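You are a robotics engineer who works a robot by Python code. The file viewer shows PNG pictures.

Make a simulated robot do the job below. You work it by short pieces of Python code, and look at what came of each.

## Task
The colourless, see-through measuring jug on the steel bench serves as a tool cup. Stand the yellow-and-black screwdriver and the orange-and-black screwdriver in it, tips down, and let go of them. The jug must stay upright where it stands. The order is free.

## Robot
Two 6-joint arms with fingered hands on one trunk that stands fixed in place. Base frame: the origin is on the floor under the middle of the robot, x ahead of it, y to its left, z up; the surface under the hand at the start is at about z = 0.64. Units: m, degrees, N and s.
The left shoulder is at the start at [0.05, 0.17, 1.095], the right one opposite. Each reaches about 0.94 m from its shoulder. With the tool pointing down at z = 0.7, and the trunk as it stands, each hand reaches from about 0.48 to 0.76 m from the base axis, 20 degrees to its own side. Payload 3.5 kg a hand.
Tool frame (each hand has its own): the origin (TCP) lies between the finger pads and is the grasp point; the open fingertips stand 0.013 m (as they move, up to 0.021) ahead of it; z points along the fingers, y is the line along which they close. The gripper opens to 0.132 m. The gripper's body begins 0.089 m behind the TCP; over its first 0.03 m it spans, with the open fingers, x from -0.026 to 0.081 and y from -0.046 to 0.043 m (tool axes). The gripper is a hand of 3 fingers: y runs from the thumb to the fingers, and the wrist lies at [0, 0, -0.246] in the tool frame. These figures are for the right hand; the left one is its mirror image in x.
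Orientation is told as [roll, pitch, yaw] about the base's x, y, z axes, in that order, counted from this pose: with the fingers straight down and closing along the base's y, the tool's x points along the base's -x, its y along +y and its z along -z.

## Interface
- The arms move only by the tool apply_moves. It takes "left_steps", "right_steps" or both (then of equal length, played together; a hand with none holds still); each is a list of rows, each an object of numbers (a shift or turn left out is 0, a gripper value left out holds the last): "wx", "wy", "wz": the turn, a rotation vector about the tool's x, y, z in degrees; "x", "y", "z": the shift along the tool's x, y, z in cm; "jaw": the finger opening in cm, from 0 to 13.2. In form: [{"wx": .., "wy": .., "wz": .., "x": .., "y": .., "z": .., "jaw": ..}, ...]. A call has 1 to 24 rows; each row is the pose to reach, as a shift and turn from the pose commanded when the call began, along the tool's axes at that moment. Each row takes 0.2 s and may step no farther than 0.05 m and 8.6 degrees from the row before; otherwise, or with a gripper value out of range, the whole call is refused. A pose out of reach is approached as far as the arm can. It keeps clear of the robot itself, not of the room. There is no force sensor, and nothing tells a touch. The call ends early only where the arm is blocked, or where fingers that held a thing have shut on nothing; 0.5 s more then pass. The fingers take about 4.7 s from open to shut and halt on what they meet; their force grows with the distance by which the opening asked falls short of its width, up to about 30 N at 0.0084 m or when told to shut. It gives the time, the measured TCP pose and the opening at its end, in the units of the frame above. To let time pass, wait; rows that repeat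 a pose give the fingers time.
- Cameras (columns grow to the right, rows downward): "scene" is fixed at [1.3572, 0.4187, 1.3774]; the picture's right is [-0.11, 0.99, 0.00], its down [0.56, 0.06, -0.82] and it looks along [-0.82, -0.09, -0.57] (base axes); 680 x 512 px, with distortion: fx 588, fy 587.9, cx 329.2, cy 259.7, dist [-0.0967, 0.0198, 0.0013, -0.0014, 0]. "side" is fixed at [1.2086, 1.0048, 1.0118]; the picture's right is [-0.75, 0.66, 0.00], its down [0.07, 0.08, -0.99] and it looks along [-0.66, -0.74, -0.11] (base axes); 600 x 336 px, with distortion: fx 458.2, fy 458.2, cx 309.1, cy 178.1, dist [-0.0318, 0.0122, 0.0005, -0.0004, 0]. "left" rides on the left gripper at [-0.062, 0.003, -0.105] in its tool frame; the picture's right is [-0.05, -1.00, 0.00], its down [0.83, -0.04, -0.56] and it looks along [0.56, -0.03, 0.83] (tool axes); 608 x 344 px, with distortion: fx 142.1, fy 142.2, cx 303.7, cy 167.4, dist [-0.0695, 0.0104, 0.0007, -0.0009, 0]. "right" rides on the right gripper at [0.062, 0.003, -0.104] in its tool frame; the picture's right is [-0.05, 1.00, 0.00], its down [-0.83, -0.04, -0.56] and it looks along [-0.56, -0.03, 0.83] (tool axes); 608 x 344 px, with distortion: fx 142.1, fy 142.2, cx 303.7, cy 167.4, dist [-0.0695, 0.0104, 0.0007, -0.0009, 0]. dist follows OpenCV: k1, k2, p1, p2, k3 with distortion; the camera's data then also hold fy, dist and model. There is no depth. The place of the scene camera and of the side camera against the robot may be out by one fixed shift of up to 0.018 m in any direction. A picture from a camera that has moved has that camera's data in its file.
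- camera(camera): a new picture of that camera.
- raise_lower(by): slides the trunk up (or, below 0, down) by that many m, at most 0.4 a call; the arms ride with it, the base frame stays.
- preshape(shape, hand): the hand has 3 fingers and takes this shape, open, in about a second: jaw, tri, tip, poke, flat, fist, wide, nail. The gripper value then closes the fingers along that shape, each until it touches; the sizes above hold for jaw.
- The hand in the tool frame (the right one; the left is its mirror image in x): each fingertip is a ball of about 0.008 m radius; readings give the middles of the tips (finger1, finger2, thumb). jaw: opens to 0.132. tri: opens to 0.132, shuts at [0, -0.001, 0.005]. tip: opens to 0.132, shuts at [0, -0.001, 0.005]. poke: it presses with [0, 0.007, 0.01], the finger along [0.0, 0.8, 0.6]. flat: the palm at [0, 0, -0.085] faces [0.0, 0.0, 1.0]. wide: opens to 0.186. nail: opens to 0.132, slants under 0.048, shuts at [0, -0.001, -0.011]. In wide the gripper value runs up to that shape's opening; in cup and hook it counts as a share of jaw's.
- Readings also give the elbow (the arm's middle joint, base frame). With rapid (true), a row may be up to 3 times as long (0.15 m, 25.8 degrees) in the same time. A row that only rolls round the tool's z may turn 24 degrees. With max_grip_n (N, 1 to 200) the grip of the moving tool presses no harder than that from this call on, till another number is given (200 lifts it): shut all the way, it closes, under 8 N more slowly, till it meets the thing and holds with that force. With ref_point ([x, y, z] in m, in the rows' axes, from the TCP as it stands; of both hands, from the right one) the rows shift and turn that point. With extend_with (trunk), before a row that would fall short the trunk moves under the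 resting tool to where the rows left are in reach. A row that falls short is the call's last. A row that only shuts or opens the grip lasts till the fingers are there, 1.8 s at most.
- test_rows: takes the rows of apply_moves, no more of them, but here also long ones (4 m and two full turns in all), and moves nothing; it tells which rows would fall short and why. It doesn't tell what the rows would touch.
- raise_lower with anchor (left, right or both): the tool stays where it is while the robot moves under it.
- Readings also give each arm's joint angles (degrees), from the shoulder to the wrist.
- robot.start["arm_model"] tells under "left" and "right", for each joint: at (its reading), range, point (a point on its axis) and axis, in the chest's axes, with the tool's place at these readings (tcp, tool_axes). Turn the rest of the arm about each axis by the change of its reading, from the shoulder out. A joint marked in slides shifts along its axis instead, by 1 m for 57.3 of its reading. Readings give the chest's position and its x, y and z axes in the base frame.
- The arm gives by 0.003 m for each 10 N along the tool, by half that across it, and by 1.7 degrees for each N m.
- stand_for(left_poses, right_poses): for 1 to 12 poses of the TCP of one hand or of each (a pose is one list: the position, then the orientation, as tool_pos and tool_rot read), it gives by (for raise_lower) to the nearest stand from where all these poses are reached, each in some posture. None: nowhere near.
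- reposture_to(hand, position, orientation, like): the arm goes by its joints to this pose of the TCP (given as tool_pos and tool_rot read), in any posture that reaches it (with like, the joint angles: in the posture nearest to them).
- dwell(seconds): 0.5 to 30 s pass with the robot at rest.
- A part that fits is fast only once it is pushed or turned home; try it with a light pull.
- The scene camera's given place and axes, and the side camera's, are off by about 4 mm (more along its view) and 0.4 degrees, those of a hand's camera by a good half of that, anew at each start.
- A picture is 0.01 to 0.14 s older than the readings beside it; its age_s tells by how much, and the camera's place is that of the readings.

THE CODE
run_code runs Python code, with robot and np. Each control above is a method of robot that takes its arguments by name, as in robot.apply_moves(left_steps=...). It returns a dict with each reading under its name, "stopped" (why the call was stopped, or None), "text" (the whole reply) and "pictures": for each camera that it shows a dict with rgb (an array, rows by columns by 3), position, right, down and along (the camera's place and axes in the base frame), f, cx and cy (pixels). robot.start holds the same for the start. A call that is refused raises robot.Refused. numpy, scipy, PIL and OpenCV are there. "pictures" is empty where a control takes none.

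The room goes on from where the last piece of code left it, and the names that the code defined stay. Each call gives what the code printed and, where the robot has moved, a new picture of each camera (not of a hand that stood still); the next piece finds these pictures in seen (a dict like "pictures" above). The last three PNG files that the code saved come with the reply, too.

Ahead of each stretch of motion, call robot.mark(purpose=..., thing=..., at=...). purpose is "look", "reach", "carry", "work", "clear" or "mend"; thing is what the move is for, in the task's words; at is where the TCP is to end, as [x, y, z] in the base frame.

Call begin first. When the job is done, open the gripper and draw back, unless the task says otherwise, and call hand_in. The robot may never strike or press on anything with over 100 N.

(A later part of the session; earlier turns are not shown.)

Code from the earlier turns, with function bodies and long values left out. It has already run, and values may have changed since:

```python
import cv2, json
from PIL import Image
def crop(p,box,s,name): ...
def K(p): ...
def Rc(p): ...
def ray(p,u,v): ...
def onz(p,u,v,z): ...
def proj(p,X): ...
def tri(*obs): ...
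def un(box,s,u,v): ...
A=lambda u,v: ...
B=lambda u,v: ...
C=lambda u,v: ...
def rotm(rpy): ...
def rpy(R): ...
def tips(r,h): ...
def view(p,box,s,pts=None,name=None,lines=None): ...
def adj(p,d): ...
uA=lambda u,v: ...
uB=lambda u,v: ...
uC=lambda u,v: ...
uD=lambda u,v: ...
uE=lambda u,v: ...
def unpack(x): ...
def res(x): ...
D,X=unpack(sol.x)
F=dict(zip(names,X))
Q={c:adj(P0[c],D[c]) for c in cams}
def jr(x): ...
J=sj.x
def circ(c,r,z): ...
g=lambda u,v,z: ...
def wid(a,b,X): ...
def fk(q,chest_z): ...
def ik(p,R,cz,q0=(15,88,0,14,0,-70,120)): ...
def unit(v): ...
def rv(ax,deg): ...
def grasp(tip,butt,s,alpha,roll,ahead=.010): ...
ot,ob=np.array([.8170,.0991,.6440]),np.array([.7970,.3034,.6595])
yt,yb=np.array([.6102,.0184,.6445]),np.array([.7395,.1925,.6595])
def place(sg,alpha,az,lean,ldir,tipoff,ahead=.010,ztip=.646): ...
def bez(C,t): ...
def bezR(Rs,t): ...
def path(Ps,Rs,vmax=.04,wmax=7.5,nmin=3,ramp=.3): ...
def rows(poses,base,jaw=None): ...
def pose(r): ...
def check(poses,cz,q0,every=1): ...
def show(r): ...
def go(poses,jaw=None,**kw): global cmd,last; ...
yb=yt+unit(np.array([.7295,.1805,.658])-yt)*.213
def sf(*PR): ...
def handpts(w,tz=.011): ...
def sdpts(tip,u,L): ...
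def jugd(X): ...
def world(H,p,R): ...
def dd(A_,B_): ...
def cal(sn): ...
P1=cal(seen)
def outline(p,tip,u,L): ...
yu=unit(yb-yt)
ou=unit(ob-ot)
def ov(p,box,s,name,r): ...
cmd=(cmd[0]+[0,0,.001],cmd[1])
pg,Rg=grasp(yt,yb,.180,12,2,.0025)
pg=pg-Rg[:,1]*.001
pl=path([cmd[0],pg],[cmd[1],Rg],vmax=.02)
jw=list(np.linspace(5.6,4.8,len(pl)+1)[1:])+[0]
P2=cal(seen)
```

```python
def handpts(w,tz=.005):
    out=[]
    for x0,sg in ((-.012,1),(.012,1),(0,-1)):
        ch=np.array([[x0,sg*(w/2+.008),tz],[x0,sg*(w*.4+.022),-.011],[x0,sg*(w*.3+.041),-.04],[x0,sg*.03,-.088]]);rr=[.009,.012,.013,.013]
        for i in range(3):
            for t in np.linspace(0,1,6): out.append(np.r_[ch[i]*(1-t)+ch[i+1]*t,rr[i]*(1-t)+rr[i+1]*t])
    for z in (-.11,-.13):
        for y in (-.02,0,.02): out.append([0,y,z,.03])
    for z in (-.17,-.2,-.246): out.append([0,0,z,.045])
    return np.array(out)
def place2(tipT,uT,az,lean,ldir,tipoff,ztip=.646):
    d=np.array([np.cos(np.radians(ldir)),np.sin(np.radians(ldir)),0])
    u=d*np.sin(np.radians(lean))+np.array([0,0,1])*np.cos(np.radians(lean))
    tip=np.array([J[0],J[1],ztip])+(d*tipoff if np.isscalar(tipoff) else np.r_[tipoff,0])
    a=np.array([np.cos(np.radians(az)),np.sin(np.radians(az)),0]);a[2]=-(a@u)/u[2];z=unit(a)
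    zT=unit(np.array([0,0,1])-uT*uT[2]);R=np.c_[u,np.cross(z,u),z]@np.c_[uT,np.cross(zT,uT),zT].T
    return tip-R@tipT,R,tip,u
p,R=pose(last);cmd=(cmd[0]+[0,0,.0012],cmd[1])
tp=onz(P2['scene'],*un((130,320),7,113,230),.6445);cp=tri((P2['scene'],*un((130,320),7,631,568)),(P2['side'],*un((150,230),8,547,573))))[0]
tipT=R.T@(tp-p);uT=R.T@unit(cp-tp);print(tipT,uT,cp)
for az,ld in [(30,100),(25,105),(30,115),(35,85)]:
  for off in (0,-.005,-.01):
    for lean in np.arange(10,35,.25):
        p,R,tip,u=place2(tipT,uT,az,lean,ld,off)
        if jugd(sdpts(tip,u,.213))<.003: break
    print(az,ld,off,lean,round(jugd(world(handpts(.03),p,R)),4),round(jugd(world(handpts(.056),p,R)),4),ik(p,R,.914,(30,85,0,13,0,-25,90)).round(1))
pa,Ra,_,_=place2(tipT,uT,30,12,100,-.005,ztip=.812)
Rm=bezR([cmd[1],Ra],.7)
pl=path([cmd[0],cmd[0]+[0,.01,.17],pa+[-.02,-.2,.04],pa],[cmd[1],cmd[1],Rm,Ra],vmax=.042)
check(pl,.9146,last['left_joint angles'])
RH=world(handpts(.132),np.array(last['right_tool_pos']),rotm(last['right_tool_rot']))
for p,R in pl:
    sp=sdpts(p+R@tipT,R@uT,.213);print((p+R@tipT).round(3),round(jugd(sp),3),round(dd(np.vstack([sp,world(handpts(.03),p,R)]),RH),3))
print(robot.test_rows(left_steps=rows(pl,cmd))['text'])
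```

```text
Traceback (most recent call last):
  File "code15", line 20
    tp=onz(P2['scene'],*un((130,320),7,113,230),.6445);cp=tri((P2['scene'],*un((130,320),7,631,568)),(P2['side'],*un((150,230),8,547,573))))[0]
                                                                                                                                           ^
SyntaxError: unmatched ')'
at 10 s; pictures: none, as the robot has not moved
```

```python
def handpts(w,tz=.005):
    out=[]
    for x0,sg in ((-.012,1),(.012,1),(0,-1)):
        ch=np.array([[x0,sg*(w/2+.008),tz],[x0,sg*(w*.4+.022),-.011],[x0,sg*(w*.3+.041),-.04],[x0,sg*.03,-.088]]);rr=[.009,.012,.013,.013]
        for i in range(3):
            for t in np.linspace(0,1,6): out.append(np.r_[ch[i]*(1-t)+ch[i+1]*t,rr[i]*(1-t)+rr[i+1]*t])
    for z in (-.11,-.13):
        for y in (-.02,0,.02): out.append([0,y,z,.03])
    for z in (-.17,-.2,-.246): out.append([0,0,z,.045])
    return np.array(out)
def place2(tipT,uT,az,lean,ldir,tipoff,ztip=.646):
    d=np.array([np.cos(np.radians(ldir)),np.sin(np.radians(ldir)),0])
    u=d*np.sin(np.radians(lean))+np.array([0,0,1])*np.cos(np.radians(lean))
    tip=np.array([J[0],J[1],ztip])+(d*tipoff if np.isscalar(tipoff) else np.r_[tipoff,0])
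    a=np.array([np.cos(np.radians(az)),np.sin(np.radians(az)),0]);a[2]=-(a@u)/u[2];z=unit(a)
    zT=unit(np.array([0,0,1])-uT*uT[2]);R=np.c_[u,np.cross(z,u),z]@np.c_[uT,np.cross(zT,uT),zT].T
    return tip-R@tipT,R,tip,u
p,R=pose(last);cmd=(cmd[0]+[0,0,.0012],cmd[1])
tp=onz(P2['scene'],*un((130,320),7,113,230),.6445)
cp=tri((P2['scene'],*un((130,320),7,631,568)),(P2['side'],*un((150,230),8,547,573)))[0]
tipT=R.T@(tp-p);uT=R.T@unit(cp-tp);print(tipT,uT,cp)
for az,ld in [(30,100),(25,105),(30,115),(35,85)]:
  for off in (0,-.005,-.01):
    for lean in np.arange(10,35,.25):
        p,R,tip,u=place2(tipT,uT,az,lean,ld,off)
        if jugd(sdpts(tip,u,.213))<.003: break
    print(az,ld,off,lean,round(jugd(world(handpts(.03),p,R)),4),round(jugd(world(handpts(.056),p,R)),4),ik(p,R,.914,(30,85,0,13,0,-25,90)).round(1))
pa,Ra,_,_=place2(tipT,uT,30,12,100,-.005,ztip=.812)
Rm=bezR([cmd[1],Ra],.7)
pl=path([cmd[0],cmd[0]+[0,.01,.17],pa+[-.02,-.2,.04],pa],[cmd[1],cmd[1],Rm,Ra],vmax=.042)
check(pl,.9146,last['left_joint angles'])
RH=world(handpts(.132),np.array(last['right_tool_pos']),rotm(last['right_tool_rot']))
for p,R in pl:
    sp=sdpts(p+R@tipT,R@uT,.213);print((p+R@tipT).round(3),round(jugd(sp),3),round(dd(np.vstack([sp,world(handpts(.03),p,R)]),RH),3))
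print(robot.test_rows(left_steps=rows(pl,cmd))['text'])
```

```text
[ 0.17414599 -0.00572632  0.04148659] [-0.97587911  0.05780728 -0.21051909] [0.7253 0.1823 0.6582]
30 100 0 15.75 0.0101 0.0138 [ 35.6  88.    0.   12.4  29.  -17.6  71.5]
30 100 -0.005 17.5 0.0081 0.012 [ 35.7  88.1   0.   12.5  29.3 -18.3  72.8]
30 100 -0.01 19.25 0.006 0.01 [ 35.9  88.2   0.   12.5  29.6 -19.1  74.2]
25 105 0 15.75 0.01 0.0142 [ 37.7  87.    0.   12.3  53.  -19.6  47.1]
25 105 -0.005 17.5 0.008 0.0123 [ 37.9  86.9   0.   12.3  53.4 -20.1  48.4]
25 105 -0.01 19.25 0.0058 0.0105 [ 38.   86.9   0.   12.4  53.8 -20.6  49.7]
30 115 0 15.75 0.01 0.0143 [ 36.1  86.4   0.   11.5  43.9 -13.3  57.4]
30 115 -0.005 17.5 0.0079 0.0124 [ 36.2  86.3   0.   11.5  45.6 -13.6  57.5]
30 115 -0.01 19.25 0.0058 0.0106 [ 36.4  86.1   0.   11.6  47.2 -13.9  57.5]
35 85 0 15.75 0.0108 0.0129 [ 32.9  89.8   0.   13.4   1.6 -22.   97.7]
35 85 -0.005 17.5 0.0089 0.011 [ 33.1  90.1   0.   13.5   2.5 -23.4  98.1]
35 85 -0.01 19.25 0.0069 0.009 [ 33.2  90.3   0.   13.6   3.3 -24.8  98.7]
0 [0.718 0.164 0.669] [  2.1  89.8   0.   15.    7.6 -93.3 141.4]
1 [0.718 0.166 0.683] [  2.2  91.    0.   15.    7.4 -94.3 141.4]
2 [0.718 0.17  0.702] [  2.5  92.6   0.   14.9   7.  -95.3 141.2]
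3 [0.72  0.178 0.726] [  2.8  94.7   0.   14.8   6.1 -96.2 140.7]
4 [0.721 0.191 0.754] [  3.4  97.1   0.   14.6   4.6 -96.7 139.6]
5 [0.724 0.209 0.784] [  4.2  99.8   0.   14.4   2.6 -96.5 138. ]
6 [0.728 0.233 0.816] [  5.2 102.6   0.   14.1   0.1 -95.4 135.6]
7 [0.732 0.26  0.846] [  6.6 105.1   0.   13.8  -2.3 -93.3 132.9]
8 [0.736 0.289 0.874] [  8.1 107.2   0.   13.4  -4.6 -90.3 130. ]
9 [0.74  0.32  0.899] [  9.9 108.9   0.   13.   -6.5 -86.4 126.8]
10 [0.745 0.353 0.921] [ 12.  110.1   0.   12.6  -7.8 -81.6 123.6]
11 [0.75  0.388 0.942] [ 14.4 110.9   0.   12.3  -8.6 -76.  120.2]
12 [0.755 0.424 0.959] [ 17.1 111.1   0.   11.9  -8.5 -69.6 116.6]
13 [0.76  0.461 0.973] [ 20.  110.7   0.   11.7  -7.6 -62.5 112.8]
14 [0.765 0.499 0.984] [ 23.2 109.7   0.   11.6  -5.7 -55.  108.5]
15 [0.769 0.534 0.991] [ 26.1 108.4   0.   11.7  -2.9 -47.9 104.1]
16 [0.773 0.565 0.993] [ 28.6 106.9   0.   11.9   0.4 -41.9  99.6]
17 [0.775 0.589 0.993] [ 30.7 105.4   0.   12.1   4.  -37.   95.2]
18 [0.777 0.609 0.992] [ 32.2 104.2   0.   12.4   7.6 -33.4  91.1]
19 [0.779 0.623 0.99 ] [ 33.3 103.3   0.   12.6  10.6 -30.9  87.7]
20 [0.78  0.632 0.988] [ 34.  102.7   0.   12.8  12.6 -29.4  85.5]
[0.617 0.016 0.653] 0.362 0.064
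[0.617 0.019 0.666] 0.359 0.063
[0.617 0.023 0.683] 0.352 0.063
[0.618 0.032 0.702] 0.342 0.066
[0.62  0.046 0.722] 0.327 0.076
[0.623 0.067 0.742] 0.307 0.085
[0.628 0.095 0.761] 0.285 0.076
[0.635 0.126 0.776] 0.264 0.078
[0.643 0.162 0.787] 0.244 0.094
[0.654 0.201 0.797] 0.227 0.124
[0.666 0.243 0.805] 0.214 0.162
[0.68  0.287 0.811] 0.203 0.203
[0.695 0.334 0.816] 0.186 0.248
[0.712 0.382 0.82 ] 0.162 0.291
[0.73  0.432 0.822] 0.124 0.322
[0.746 0.478 0.822] 0.081 0.351
[0.759 0.517 0.821] 0.048 0.379
[0.77  0.548 0.819] 0.032 0.396
[0.778 0.573 0.816] 0.038 0.408
[0.784 0.59  0.814] 0.049 0.417
[0.787 0.601 0.812] 0.057 0.423
every row is in reach
left fingertips at the last pose, as now bent (base frame): [[0.775, 0.655, 0.995], [0.771, 0.649, 0.972], [0.792, 0.615, 0.99]]
at 10 s; pictures: scene, side
```

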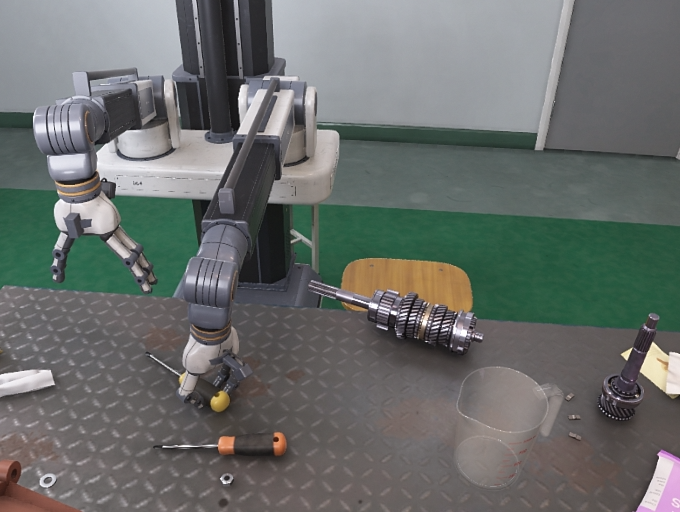

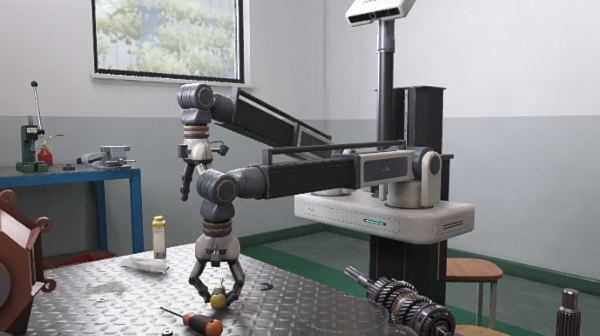

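```python
pf,Rf,_,_=place2(tipT,uT,30,17.5,100,-.005)
robot.mark(purpose='carry',thing='yellow-and-black screwdriver',at=[float(a) for a in pf])
go(pl)
```

```text
stopped stopped in row 8 (left hand): the held thing left the tool; the commanded pose is now the measured one
t 12.3
left_tool_pos [0.7296, 0.2366, 0.8201]
left_tool_rot [-5.4, -5.8, 50.9]
left_gripper_width 0.0017
left_fingertips [[-0.0116, 0.0089, 0.0053], [0.012, 0.0089, 0.0042], [-0.0001, -0.01, 0.0043]]
left_joint angles [5.5, 103.1, 0.0, 14.0, -0.4, -95.1, 135.2]
chest position [0.0014, 0.0006, 0.9146]
right_tool_pos [0.6695, -0.0006, 0.8489]
err [-0.0502 -0.3949 -0.1682] [-41.75  53.13  10.16]
at 13 s; pictures: scene, left, side
```

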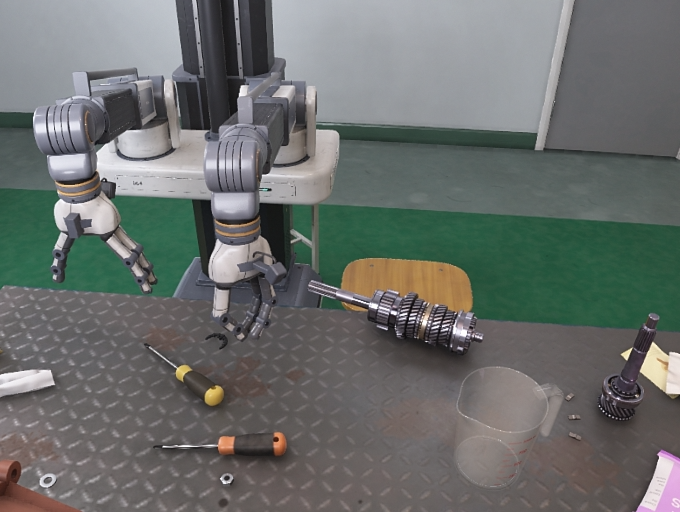

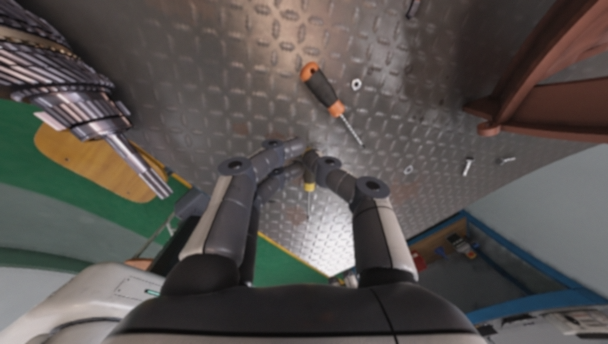

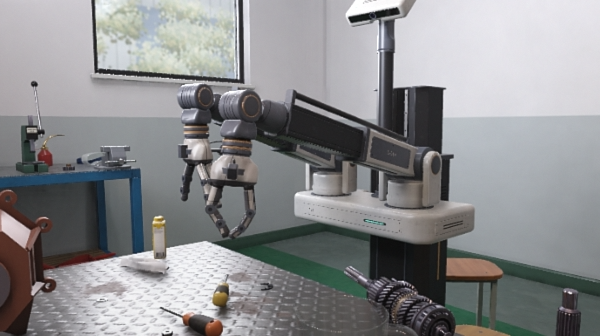

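```python
P3=cal(seen);r3=last;cmd=pose(last);print(last['text'])
print('hole before',tri((P1['scene'],*un((140,300),6,450,586)),(P1['left'],*un((220,10),4,357,455))))
print('hole gripped',tri((P2['scene'],*un((130,320),7,610,524)),(P2['left'],*un((220,90),6,513,380))))
def ortho(p,z,xr,yr,res=.0005):
    xs=np.arange(*xr,res);ys=np.arange(*yr,res);G=np.stack(np.meshgrid(xs,ys,indexing='ij'),-1).reshape(-1,2)
    uv=proj(p,np.c_[G,np.full(len(G),z)]).reshape(len(xs),len(ys),2).astype(np.float32)
    return cv2.remap(np.asarray(p['rgb']).astype(np.uint8),uv[...,0],uv[...,1],cv2.INTER_CUBIC)
ims=[ortho(p,.64,(.58,.88),(-.02,.34),.0007) for p in (P1['left'],P2['left'],P3['left'],P3['scene'])]
Image.fromarray(np.vstack([np.hstack(ims[:2]),np.hstack(ims[2:])])).save('a.png')
view(P3['side'],(170,170,290,336),6,tips(last,'left'),'b.png');view(P3['scene'],(130,290,290,420),7,tips(last,'left'),'c.png')
```

```text
t: 12.3
left_tool_pos: [0.7296, 0.2366, 0.8201]
left_tool_rot: [-5.4, -5.8, 50.9]
left_gripper_width: 0.0017
left_shape: jaw
left_fingertips: [[-0.0116, 0.0089, 0.0053], [0.012, 0.0089, 0.0042], [-0.0001, -0.01, 0.0043]]
left_joint angles: [5.5, 103.1, 0.0, 14.0, -0.4, -95.1, 135.2]
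left_elbow: [0.5978, 0.2241, 1.0408]
right_tool_pos: [0.6695, -0.0006, 0.8489]
right_tool_rot: [-0.1, 0.1, 0.0]
right_gripper_width: 0.1321
right_shape: jaw
right_fingertips: [[0.0115, 0.0738, 0.0051], [-0.0117, 0.0744, 0.0051], [0.0, -0.0748, 0.0039]]
right_joint angles: [-15.3, 105.8, 0.0, 14.1, 0.0, -105.8, -74.7]
right_elbow: [0.5742, -0.0241, 1.07]
left joints allow a turn about the tool's z of: [300.0, -30.0]
trunk travel left (down, up): [-0.4, 0.31]
chest position: [0.0014, 0.0006, 0.9146]
chest axes: [[1.0, 0.0, -0.0012], [0.0, 1.0, -0.0002], [0.0012, 0.0002, 1.0]]
stopped in row 8 (left hand): the held thing left the tool; the commanded pose is now the measured one
hole before (array([0.7335, 0.1773, 0.6752]), [0.0006, 0.0006])
hole gripped (array([0.7305, 0.1806, 0.679 ]), [0.0005, 0.0005])
at 13 s; pictures: a.png, b.png, c.png
```

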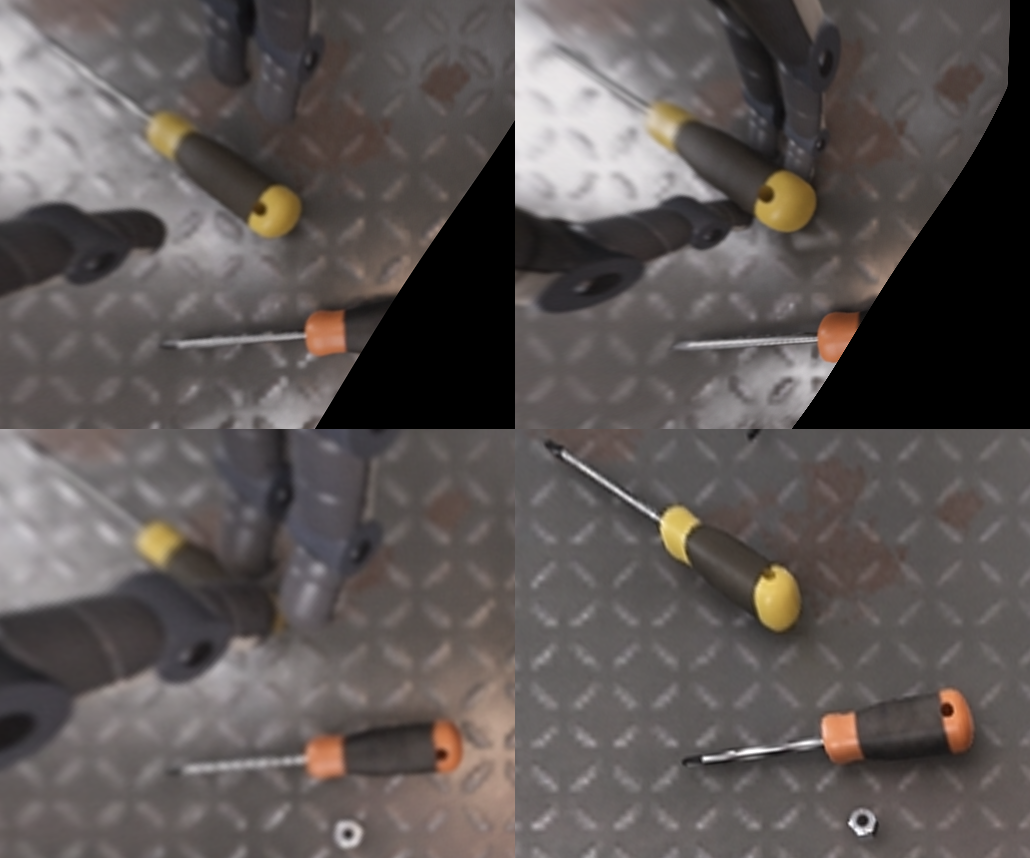

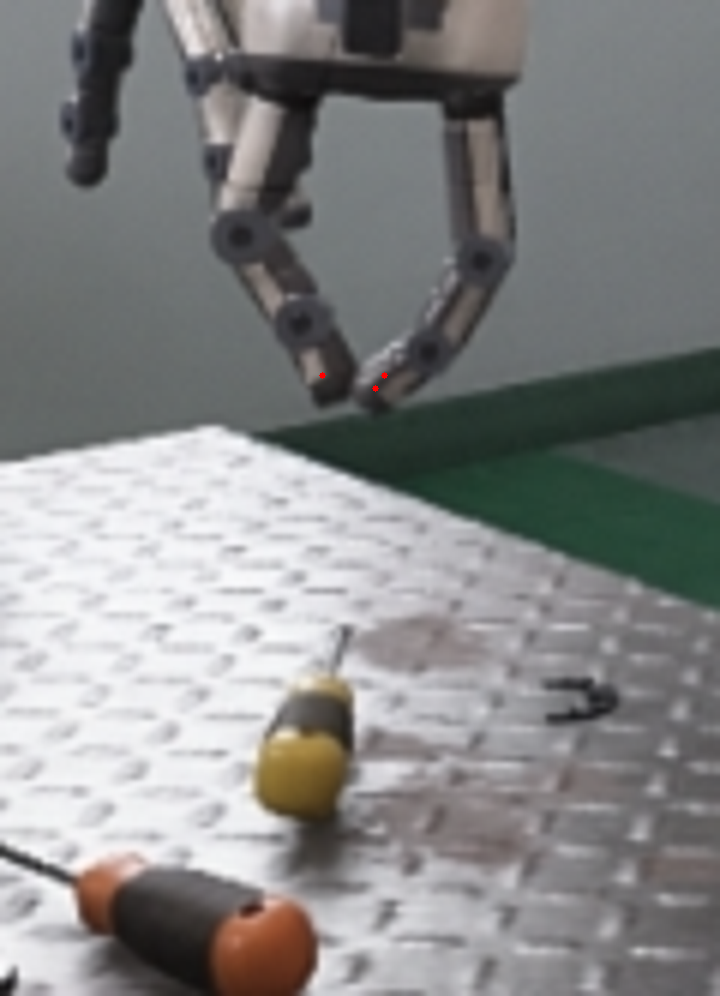

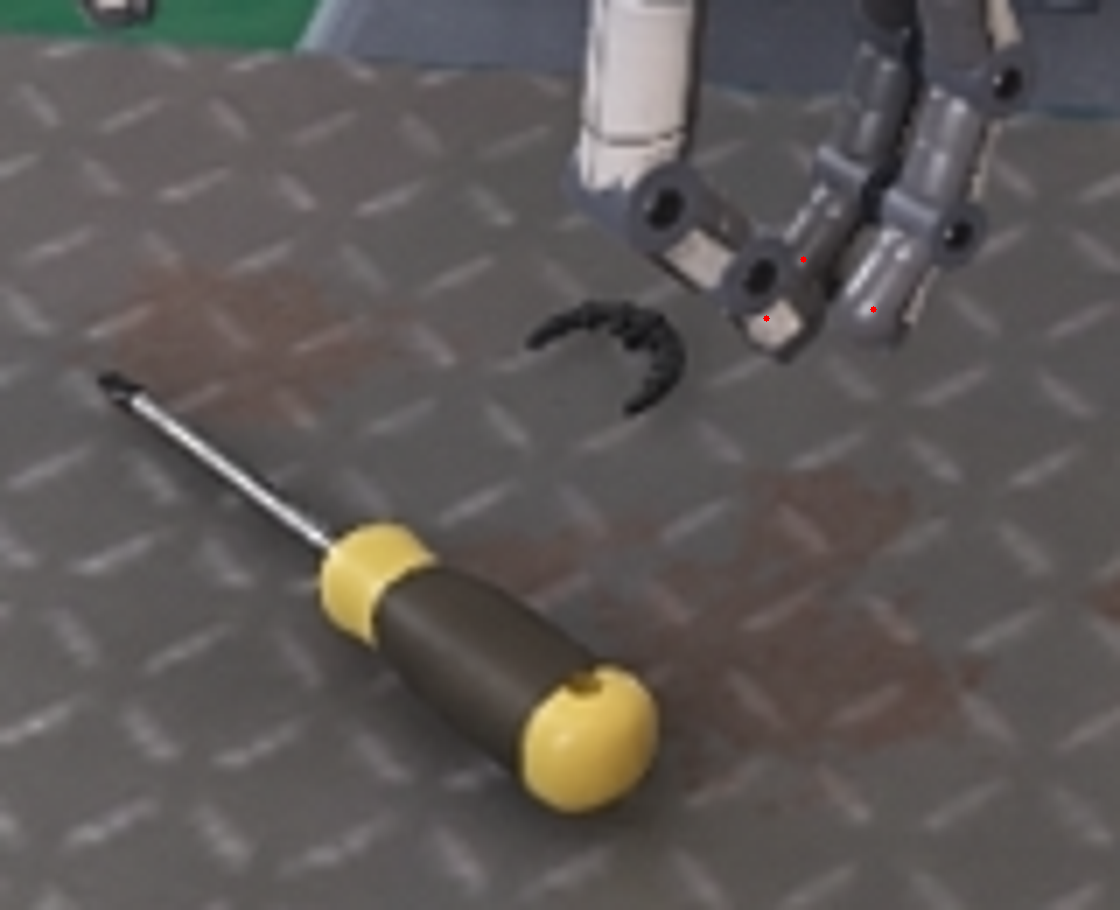

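```python
from scipy.ndimage import gaussian_filter
def hp(im): g=im.astype(np.float32).mean(2);return gaussian_filter(g,3)-gaussian_filter(g,14)
for z in (.636,.64,.644):
    o=[]
    for xr,yr in (((.60,.70),(.24,.31)),((.74,.79),(.21,.26))):
        ref=hp(ortho(P0['scene'] if 0 else Q['scene'],z,xr,yr))
        for Pn in (P1,P2,P3):
            im=hp(ortho(Pn['left'],z,xr,yr));m=cv2.matchTemplate(im,ref[14:-14,14:-14],cv2.TM_CCOEFF_NORMED);k=np.unravel_index(m.argmax(),m.shape);o.append(((np.array(k)-14)*.5).tolist()+[round(float(m.max()),2)])
    print(z,o)
tp=onz(P3['scene'],*un((130,290),7,102,376),.6445)
cp=tri((P3['scene'],*un((130,290),7,590,739)),(P3['side'],*un((170,170),6,300,777))))
nk=onz(P3['scene'],*un((130,290),7,338,553),.6525)
print(tp,cp,nk,onz(P3['scene'],*un((130,290),7,590,739),.658))
yt2=tp;yu2=unit(onz(P3['scene'],*un((130,290),7,590,739),.658)-tp)
view(P3['left'],(250,50,400,230),5,tips(last,'left'),'a.png',[outline(P3['left'],yt2,yu2,.213),outline(P3['left'],ot,ou,.206)])
def inhand(sg,al,ahead=.003):
    uT=-np.array([np.cos(np.radians(al)),0,np.sin(np.radians(al))]);return np.array([0,0,ahead])-uT*sg,uT
for sg in (.155,.165):
 for az,ld in [(55,80),(55,65),(55,50),(5,-35),(45,-15)]:
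  tT,uT_=inhand(sg,2)
  for lean,off in ((12,0),(15.5,0),(18,-.01),(22,-.025)):
    p,R,tip,u=place2(tT,uT_,az,lean,ld,off)
    print(sg,az,ld,off,lean,'sd',round(jugd(sdpts(tip,u,.213)),4),'hand',round(jugd(world(handpts(.03),p,R)),4),round(jugd(world(handpts(.05),p,R)),4),ik(p,R,.914,(30,85,0,13,-40 if az>30 else 40,-25,90)).round(1))
```

```text
Traceback (most recent call last):
  File "code19", line 12
    cp=tri((P3['scene'],*un((130,290),7,590,739)),(P3['side'],*un((170,170),6,300,777))))
                                                                                        ^
SyntaxError: unmatched ')'
at 13 s; pictures: none, as the robot has not moved
```

```python
from scipy.ndimage import gaussian_filter
def hp(im): g=im.astype(np.float32).mean(2);return gaussian_filter(g,3)-gaussian_filter(g,14)
for z in (.636,.64,.644):
    o=[]
    for xr,yr in (((.60,.70),(.24,.31)),((.74,.79),(.21,.26))):
        ref=hp(ortho(Q['scene'],z,xr,yr))
        for Pn in (P1,P2,P3):
            im=hp(ortho(Pn['left'],z,xr,yr));m=cv2.matchTemplate(im,ref[14:-14,14:-14],cv2.TM_CCOEFF_NORMED);k=np.unravel_index(m.argmax(),m.shape);o.append(((np.array(k)-14)*.5).tolist()+[round(float(m.max()),2)])
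    print(z,o)
tp=onz(P3['scene'],*un((130,290),7,102,376),.6445)
o1=(P3['scene'],*un((130,290),7,590,739));o2=(P3['side'],*un((170,170),6,300,777))
cp=tri(o1,o2)
nk=onz(P3['scene'],*un((130,290),7,338,553),.6525)
print(tp,cp,nk,onz(*o1,.658))
yt2=tp;yu2=unit(onz(*o1,.658)-tp)
view(P3['left'],(250,50,400,230),5,tips(last,'left'),'a.png',[outline(P3['left'],yt2,yu2,.213),outline(P3['left'],ot,ou,.206)])
def inhand(sg,al,ahead=.003):
    uT=-np.array([np.cos(np.radians(al)),0,np.sin(np.radians(al))]);return np.array([0,0,ahead])-uT*sg,uT
for sg in (.155,.165):
 for az,ld in [(55,80),(55,65),(55,50),(5,-35),(45,-15)]:
  tT,uT_=inhand(sg,2)
  for lean,off in ((12,0),(15.5,0),(18,-.01),(22,-.025)):
    p,R,tip,u=place2(tT,uT_,az,lean,ld,off)
    print(sg,az,ld,off,lean,'sd',round(jugd(sdpts(tip,u,.213)),4),'hand',round(jugd(world(handpts(.03),p,R)),4),round(jugd(world(handpts(.05),p,R)),4),ik(p,R,.914,(30,85,0,13,-40 if az>30 else 40,-25,90)).round(1))
```

```text
0.636 [[3.0, 1.5, 0.75], [2.0, 1.5, 0.44], [3.5, 2.5, 0.92], [2.5, 0.0, 0.34], [7.0, 6.5, 0.09], [5.5, 2.5, 0.51]]
0.64 [[2.0, 0.0, 0.74], [2.0, -1.0, 0.46], [1.0, 1.5, 0.93], [-0.5, -0.5, 0.33], [7.0, 6.0, 0.18], [3.5, 3.0, 0.59]]
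0.644 [[0.5, -1.5, 0.72], [2.0, -3.0, 0.46], [-1.5, 1.0, 0.94], [-3.5, -1.0, 0.36], [7.0, 2.5, 0.26], [0.0, 2.5, 0.59]]
[0.59398343 0.00378388 0.6445    ] (array([0.7132, 0.1691, 0.6562]), [0.0003, 0.0003]) [0.65725012 0.08975495 0.6525    ] [0.71447905 0.16971995 0.658     ]
0.155 55 80 0 12 sd 0.0124 hand -0.0068 -0.0094 [ 23.9  84.7   0.   13.9 -73.9 -31.4 174. ]
0.155 55 80 0 15.5 sd 0.0034 hand -0.0094 -0.0104 [ 24.8  85.7   0.   14.3 -66.  -31.8 168. ]
0.155 55 80 -0.01 18 sd 0.006 hand -0.0098 -0.0128 [ 24.6  86.4   0.   14.3 -61.1 -32.9 164.6]
0.155 55 80 -0.025 22 sd 0.0085 hand -0.0107 -0.0127 [ 24.6  87.3   0.   14.4 -53.9 -35.1 159.9]
0.155 55 65 0 12 sd 0.0124 hand -0.0022 -0.0043 [ 23.5  85.1   0.   14.3 -71.8 -32.3 169.1]
0.155 55 65 0 15.5 sd 0.0034 hand -0.0025 -0.0072 [ 24.2  86.2   0.   14.8 -63.7 -33.  162.2]
0.155 55 65 -0.01 18 sd 0.006 hand -0.0027 -0.0063 [ 24.1  86.9   0.   14.8 -58.7 -34.3 158.1]
0.155 55 65 -0.025 22 sd 0.0085 hand -0.0036 -0.0073 [ 24.1  87.9   0.   14.9 -51.5 -36.8 152.4]
0.155 55 50 0 12 sd 0.0124 hand 0.0033 0.001 [ 22.8  85.2   0.   14.6 -71.7 -33.  166.1]
0.155 55 50 0 15.5 sd 0.0034 hand 0.0039 -0.0009 [ 23.4  86.3   0.   15.2 -63.8 -34.  158.5]
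0.155 55 50 -0.01 18 sd 0.006 hand 0.0046 0.0004 [ 23.4  87.    0.   15.1 -58.9 -35.2 153.8]
0.155 55 50 -0.025 22 sd 0.0085 hand 0.0039 0.0003 [ 23.5  88.    0.   15.2 -51.7 -37.6 147.2]
0.155 5 -35 0 12 sd 0.0124 hand 0.0004 -0.0004 [ 37.1  84.    0.   13.5  78.4 -31.9  -1. ]
0.155 5 -35 0 15.5 sd 0.0034 hand -0.0023 0.0007 [ 36.2  84.8   0.   13.7  71.6 -31.6   3.2]
0.155 5 -35 -0.01 18 sd 0.006 hand -0.0051 -0.0037 [ 36.4  85.4   0.   13.7  67.2 -32.4   5.5]
0.155 5 -35 -0.025 22 sd 0.0085 hand -0.0083 -0.01 [ 36.6  86.2   0.   13.8  60.6 -34.    8.9]
0.155 45 -15 0 12 sd 0.0124 hand -0.002 -0.0005 [ 22.8  82.7   0.   13.2 -86.5 -22.4 169.1]
0.155 45 -15 0 15.5 sd 0.0034 hand -0.0023 0.0035 [ 22.3  83.3   0.   13.7 -80.6 -23.1 160.5]
0.155 45 -15 -0.01 18 sd 0.006 hand -0.0065 -0.001 [ 22.5  83.6   0.   13.5 -76.5 -23.2 154.5]
0.155 45 -15 -0.025 22 sd 0.0085 hand -0.012 -0.0062 [ 22.8  84.1   0.   13.4 -70.2 -23.7 145. ]
0.165 55 80 0 12 sd 0.0124 hand 0.0024 -0.0005 [ 24.1  85.5   0.   13.9 -72.5 -31.5 172.3]
0.165 55 80 0 15.5 sd 0.0034 hand -0.0018 -0.0025 [ 24.9  86.5   0.   14.3 -64.7 -31.9 166.4]
0.165 55 80 -0.01 18 sd 0.006 hand -0.0024 -0.0059 [ 24.9  87.2   0.   14.4 -59.8 -33.1 163.1]
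0.165 55 80 -0.025 22 sd 0.0085 hand -0.0034 -0.0085 [ 24.8  88.1   0.   14.5 -52.8 -35.4 158.5]
0.165 55 65 0 12 sd 0.0124 hand 0.0072 0.0038 [ 23.6  85.9   0.   14.3 -70.5 -32.4 167.6]
0.165 55 65 0 15.5 sd 0.0034 hand 0.0017 -0.0013 [ 24.3  87.    0.   14.9 -62.5 -33.3 160.7]
0.165 55 65 -0.01 18 sd 0.006 hand 0.0027 -0.0024 [ 24.3  87.7   0.   14.9 -57.5 -34.6 156.7]
0.165 55 65 -0.025 22 sd 0.0085 hand 0.0042 -0.0016 [ 24.3  88.7   0.   15.  -50.5 -37.1 151.1]
0.165 55 50 0 12 sd 0.0124 hand 0.0123 0.0088 [ 22.9  86.    0.   14.6 -70.5 -33.2 164.6]
0.165 55 50 0 15.5 sd 0.0034 hand 0.006 0.0029 [ 23.5  87.1   0.   15.3 -62.7 -34.2 157.1]
0.165 55 50 -0.01 18 sd 0.006 hand 0.0074 0.0032 [ 23.5  87.8   0.   15.3 -57.8 -35.6 152.6]
0.165 55 50 -0.025 22 sd 0.0085 hand 0.0091 0.0042 [ 23.6  88.8   0.   15.4 -50.8 -38.  146.1]
0.165 5 -35 0 12 sd 0.0124 hand 0.0098 0.0095 [ 36.9  84.9   0.   13.5  77.  -31.9   0.7]
0.165 5 -35 0 15.5 sd 0.0034 hand 0.0077 0.0095 [ 36.   85.7   0.   13.7  70.2 -31.7   4.8]
0.165 5 -35 -0.01 18 sd 0.006 hand 0.0046 0.0054 [ 36.1  86.2   0.   13.7  65.9 -32.5   7.1]
0.165 5 -35 -0.025 22 sd 0.0085 hand -0.0001 -0.0014 [ 36.2  87.1   0.   13.8  59.4 -34.1  10.4]
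0.165 45 -15 0 12 sd 0.0124 hand 0.0079 0.0091 [ 22.7  83.6   0.   13.2 -84.4 -22.5 166.9]
0.165 45 -15 0 15.5 sd 0.0034 hand 0.0074 0.0109 [ 22.2  84.2   0.   13.7 -78.7 -23.4 158.4]
0.165 45 -15 -0.01 18 sd 0.006 hand 0.0034 0.0062 [ 22.4  84.5   0.   13.6 -74.7 -23.6 152.5]
0.165 45 -15 -0.025 22 sd 0.0085 hand -0.0031 -0.0013 [ 22.6  84.9   0.   13.5 -68.5 -24.2 143.2]
at 13 s; pictures: a.png
```

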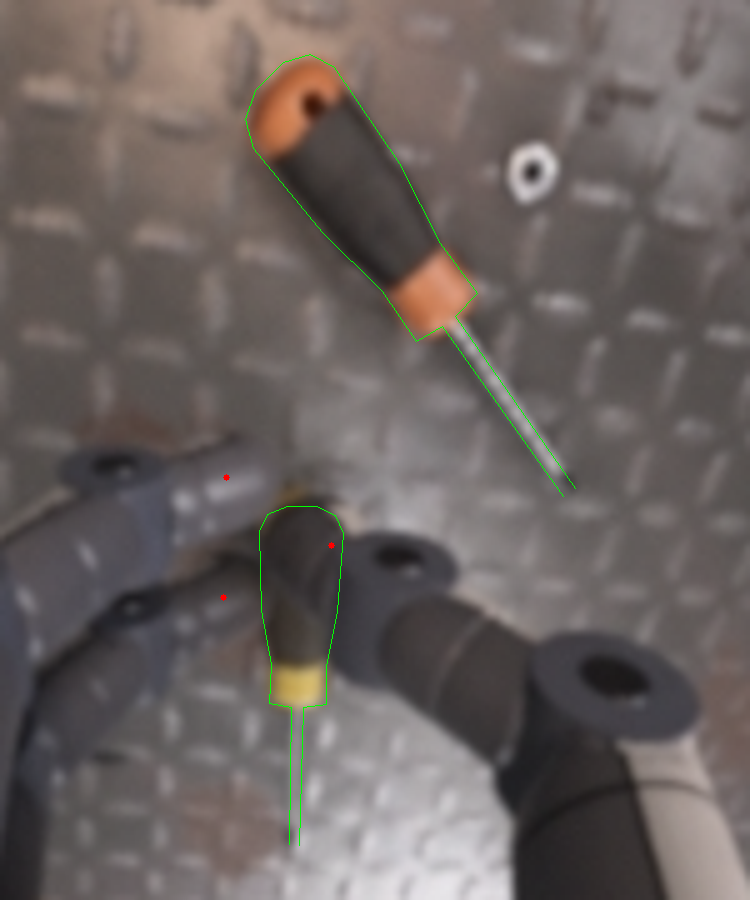

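```python
LY=.217
yt2=tp+[.0005,0,.0005];yb2=yt2+yu2*LY
pg,Rg=grasp(yt2,yb2,.166,0,0,.002)
p0_,R0_=cmd
pl=path([p0_,p0_+[-.015,-.05,-.02],pg-Rg[:,2]*.10,pg-Rg[:,2]*.05,pg],[R0_,bezR([R0_,Rg],.5),Rg,Rg,Rg],vmax=.022)
n=len(pl);jw=np.minimum(5.2,.2+.6*np.arange(1,n+1))
e=np.linspace(0,1,9)[1:];e=np.r_[3*e**2-2*e**3,np.ones(n-8)]
rr=[{'y':round(float(-7*a),3)} for a in e]
for (p,R),j in zip(pl,jw): print(p.round(3),j)
t=robot.test_rows(left_steps=rows(pl,cmd,jw),right_steps=rr)['text'];print(t)
robot.mark(purpose='mend',thing='yellow-and-black screwdriver',at=[float(a) for a in pg])
if t.startswith('every row'): go(pl,jw,right_steps=rr)
```

```text
[0.728 0.232 0.818] 0.8
[0.725 0.222 0.814] 1.4
[0.721 0.21  0.807] 1.9999999999999998
[0.715 0.194 0.797] 2.6
[0.708 0.178 0.783] 3.2
[0.702 0.163 0.768] 3.8
[0.697 0.152 0.75 ] 4.4
[0.693 0.143 0.73 ] 5.0
[0.691 0.138 0.709] 5.2
[0.691 0.137 0.689] 5.2
[0.691 0.137 0.674] 5.2
[0.692 0.137 0.664] 5.2
[0.692 0.138 0.658] 5.2
every row is in reach
left fingertips at the last pose, as now bent (base frame): [[0.694, 0.151, 0.654], [0.68, 0.132, 0.652], [0.698, 0.134, 0.654]]
right fingertips at the last pose, as now bent (base frame): [[0.657, 0.003, 0.845], [0.681, 0.003, 0.845], [0.669, -0.146, 0.846]]
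stopped None
t 16.2
left_tool_pos [0.6921, 0.1373, 0.6586]
left_tool_rot [0.1, -3.5, 53.9]
left_gripper_width 0.0514
left_fingertips [[-0.0123, 0.034, 0.0055], [0.012, 0.0344, 0.0056], [0.0, -0.0348, 0.0037]]
left_joint angles [-4.1, 89.1, 0.0, 12.2, -3.1, -87.3, 148.1]
chest position [0.0014, 0.0005, 0.9146]
right_tool_pos [0.6696, -0.0709, 0.8506]
err [ 0.0004 -0.0004  0.0007] [-0.16  0.24 -0.11]
at 16 s; pictures: scene, right, left, side
```

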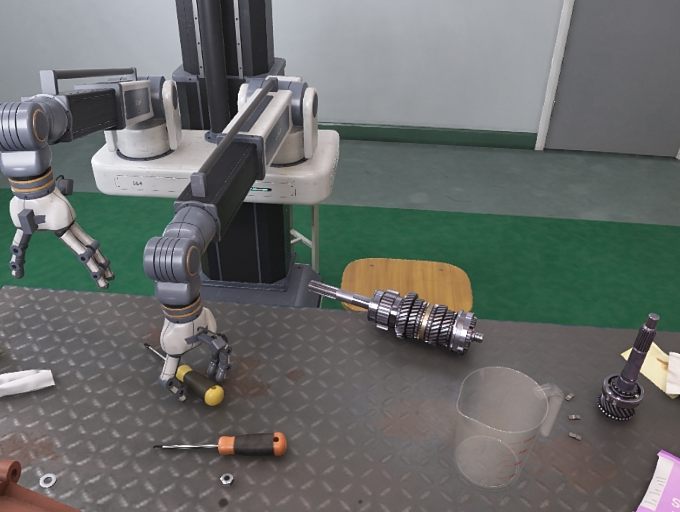

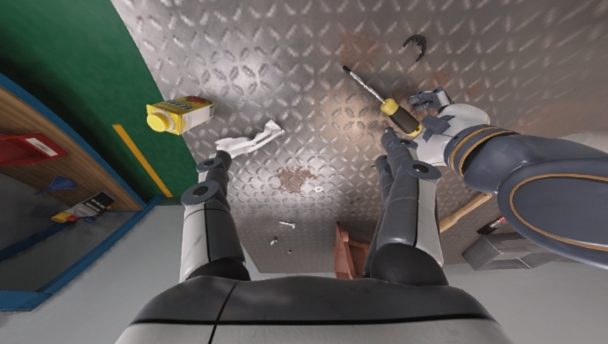

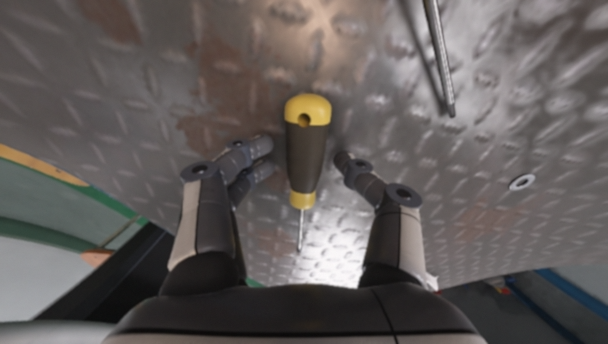

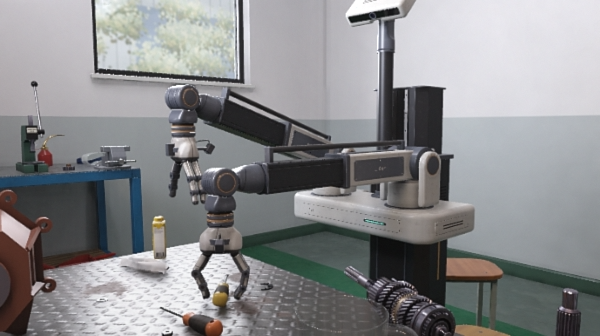

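```python
P4=cal(seen);r4=last
def ov(p,box,s,name,r,t_=None,u_=None,L=LY): view(p,box,s,tips(r,'left'),name,[outline(p,yt2 if t_ is None else t_,yu2 if u_ is None else u_,L)])
ov(P4['left'],(220,85,400,260),6,'a.png',last);ov(P4['side'],(170,240,270,320),10,'b.png',last);ov(P4['scene'],(130,320,270,420),7,'c.png',last)
```

```text
at 16 s; pictures: a.png, b.png, c.png
```

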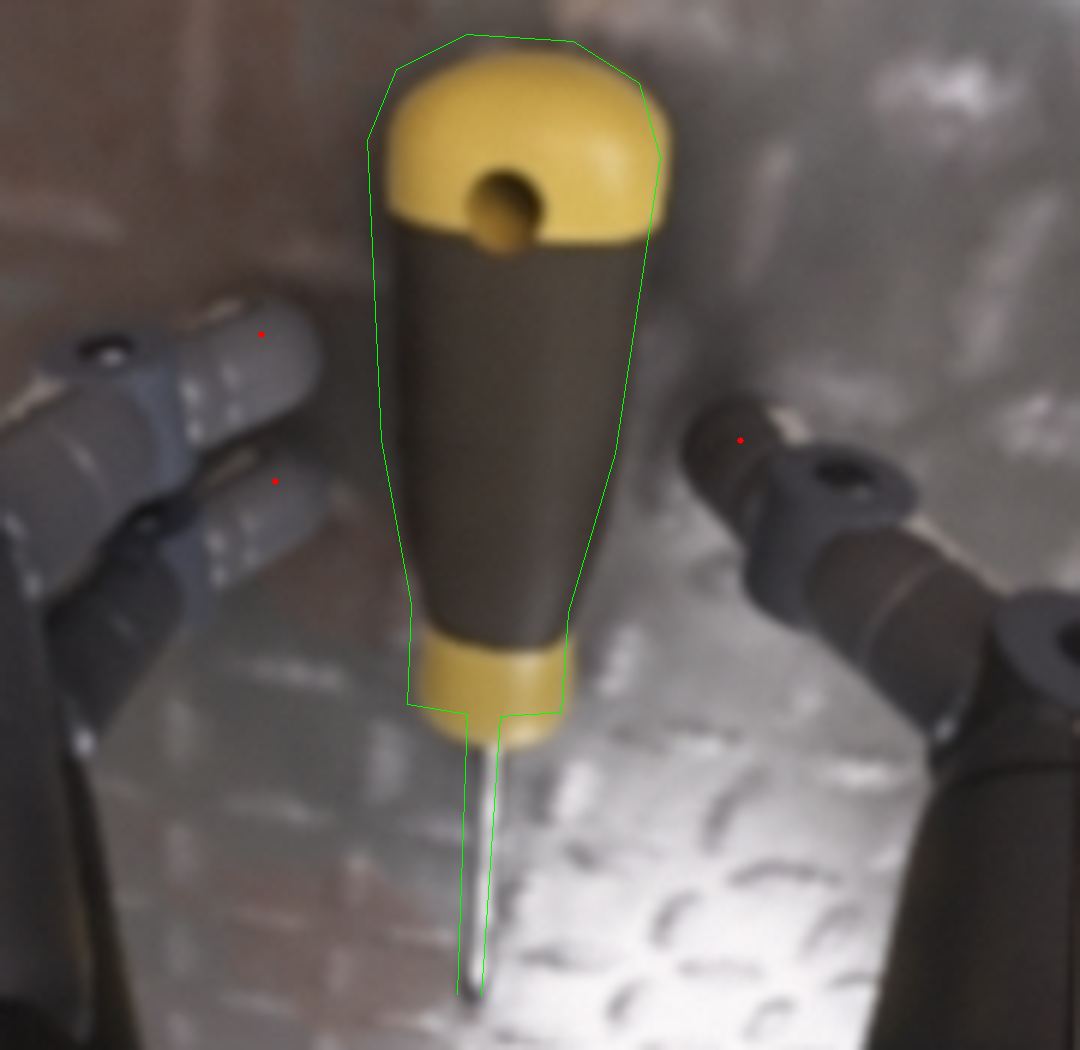

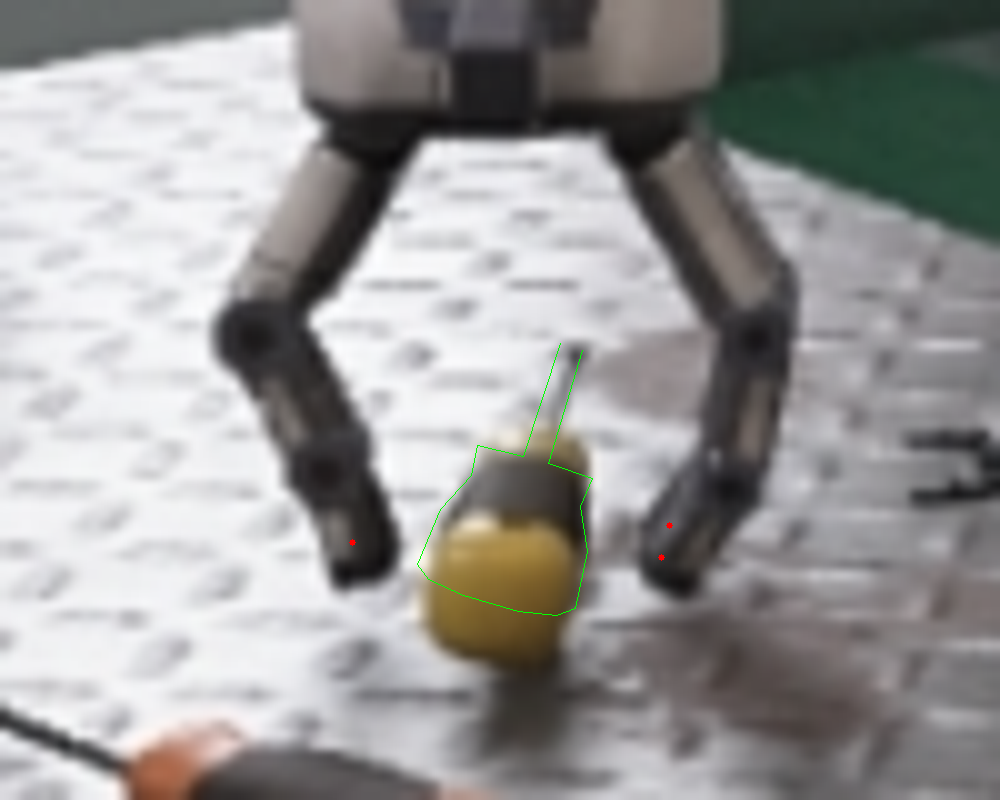

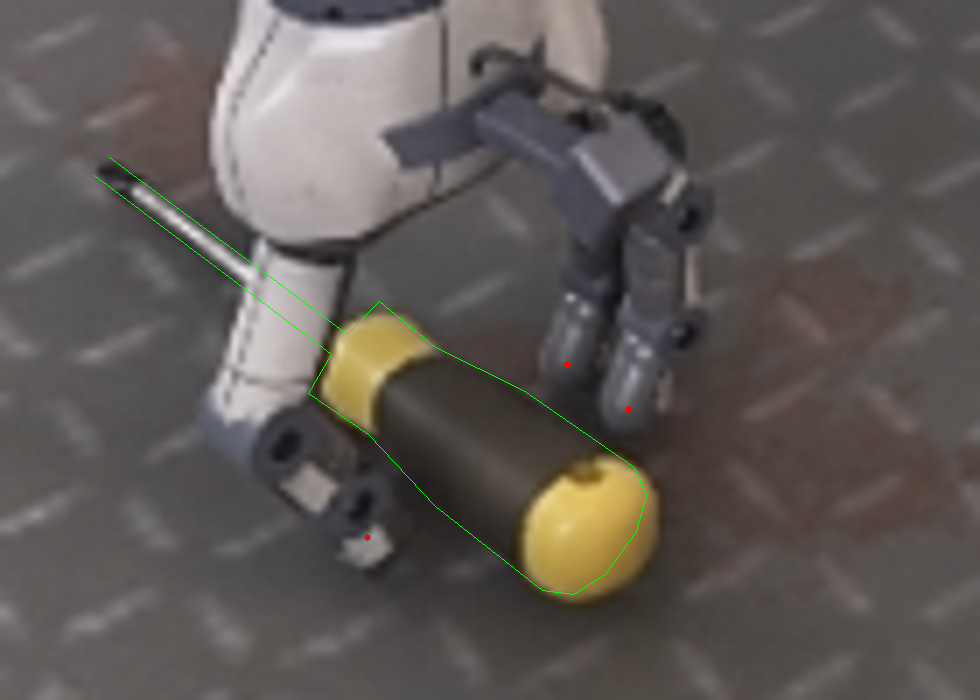

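```python
robot.mark(purpose='mend',thing='yellow-and-black screwdriver',at=[float(a) for a in pg])
pc=cmd[0]-cmd[1][:,1]*.001
go([(pc,cmd[1])],0,max_grip_n=14)
r5=last;P5=cal({c:robot.camera(camera=c)['pictures'][c] for c in ('left','side')})
ov(P5['left'],(220,85,400,260),6,'a.png',last);ov(P5['side'],(170,240,270,320),10,'b.png',last)
```

```text
stopped None
t 16.9
left_tool_pos [0.6921, 0.138, 0.6586]
left_tool_rot [0.1, -3.5, 53.9]
left_gripper_width 0.0388
left_fingertips [[-0.0121, 0.0282, 0.0051], [0.0121, 0.0272, 0.0045], [-0.0001, -0.0295, 0.0039]]
left_joint angles [-4.1, 89.1, 0.0, 12.3, -3.1, -87.3, 148.1]
chest position [0.0014, 0.0005, 0.9146]
right_tool_pos [0.6696, -0.0709, 0.8505]
err [-0.0004  0.0009  0.0007] [-0.16  0.24 -0.11]
at 17 s; pictures: scene, left, side, a.png, b.png
```

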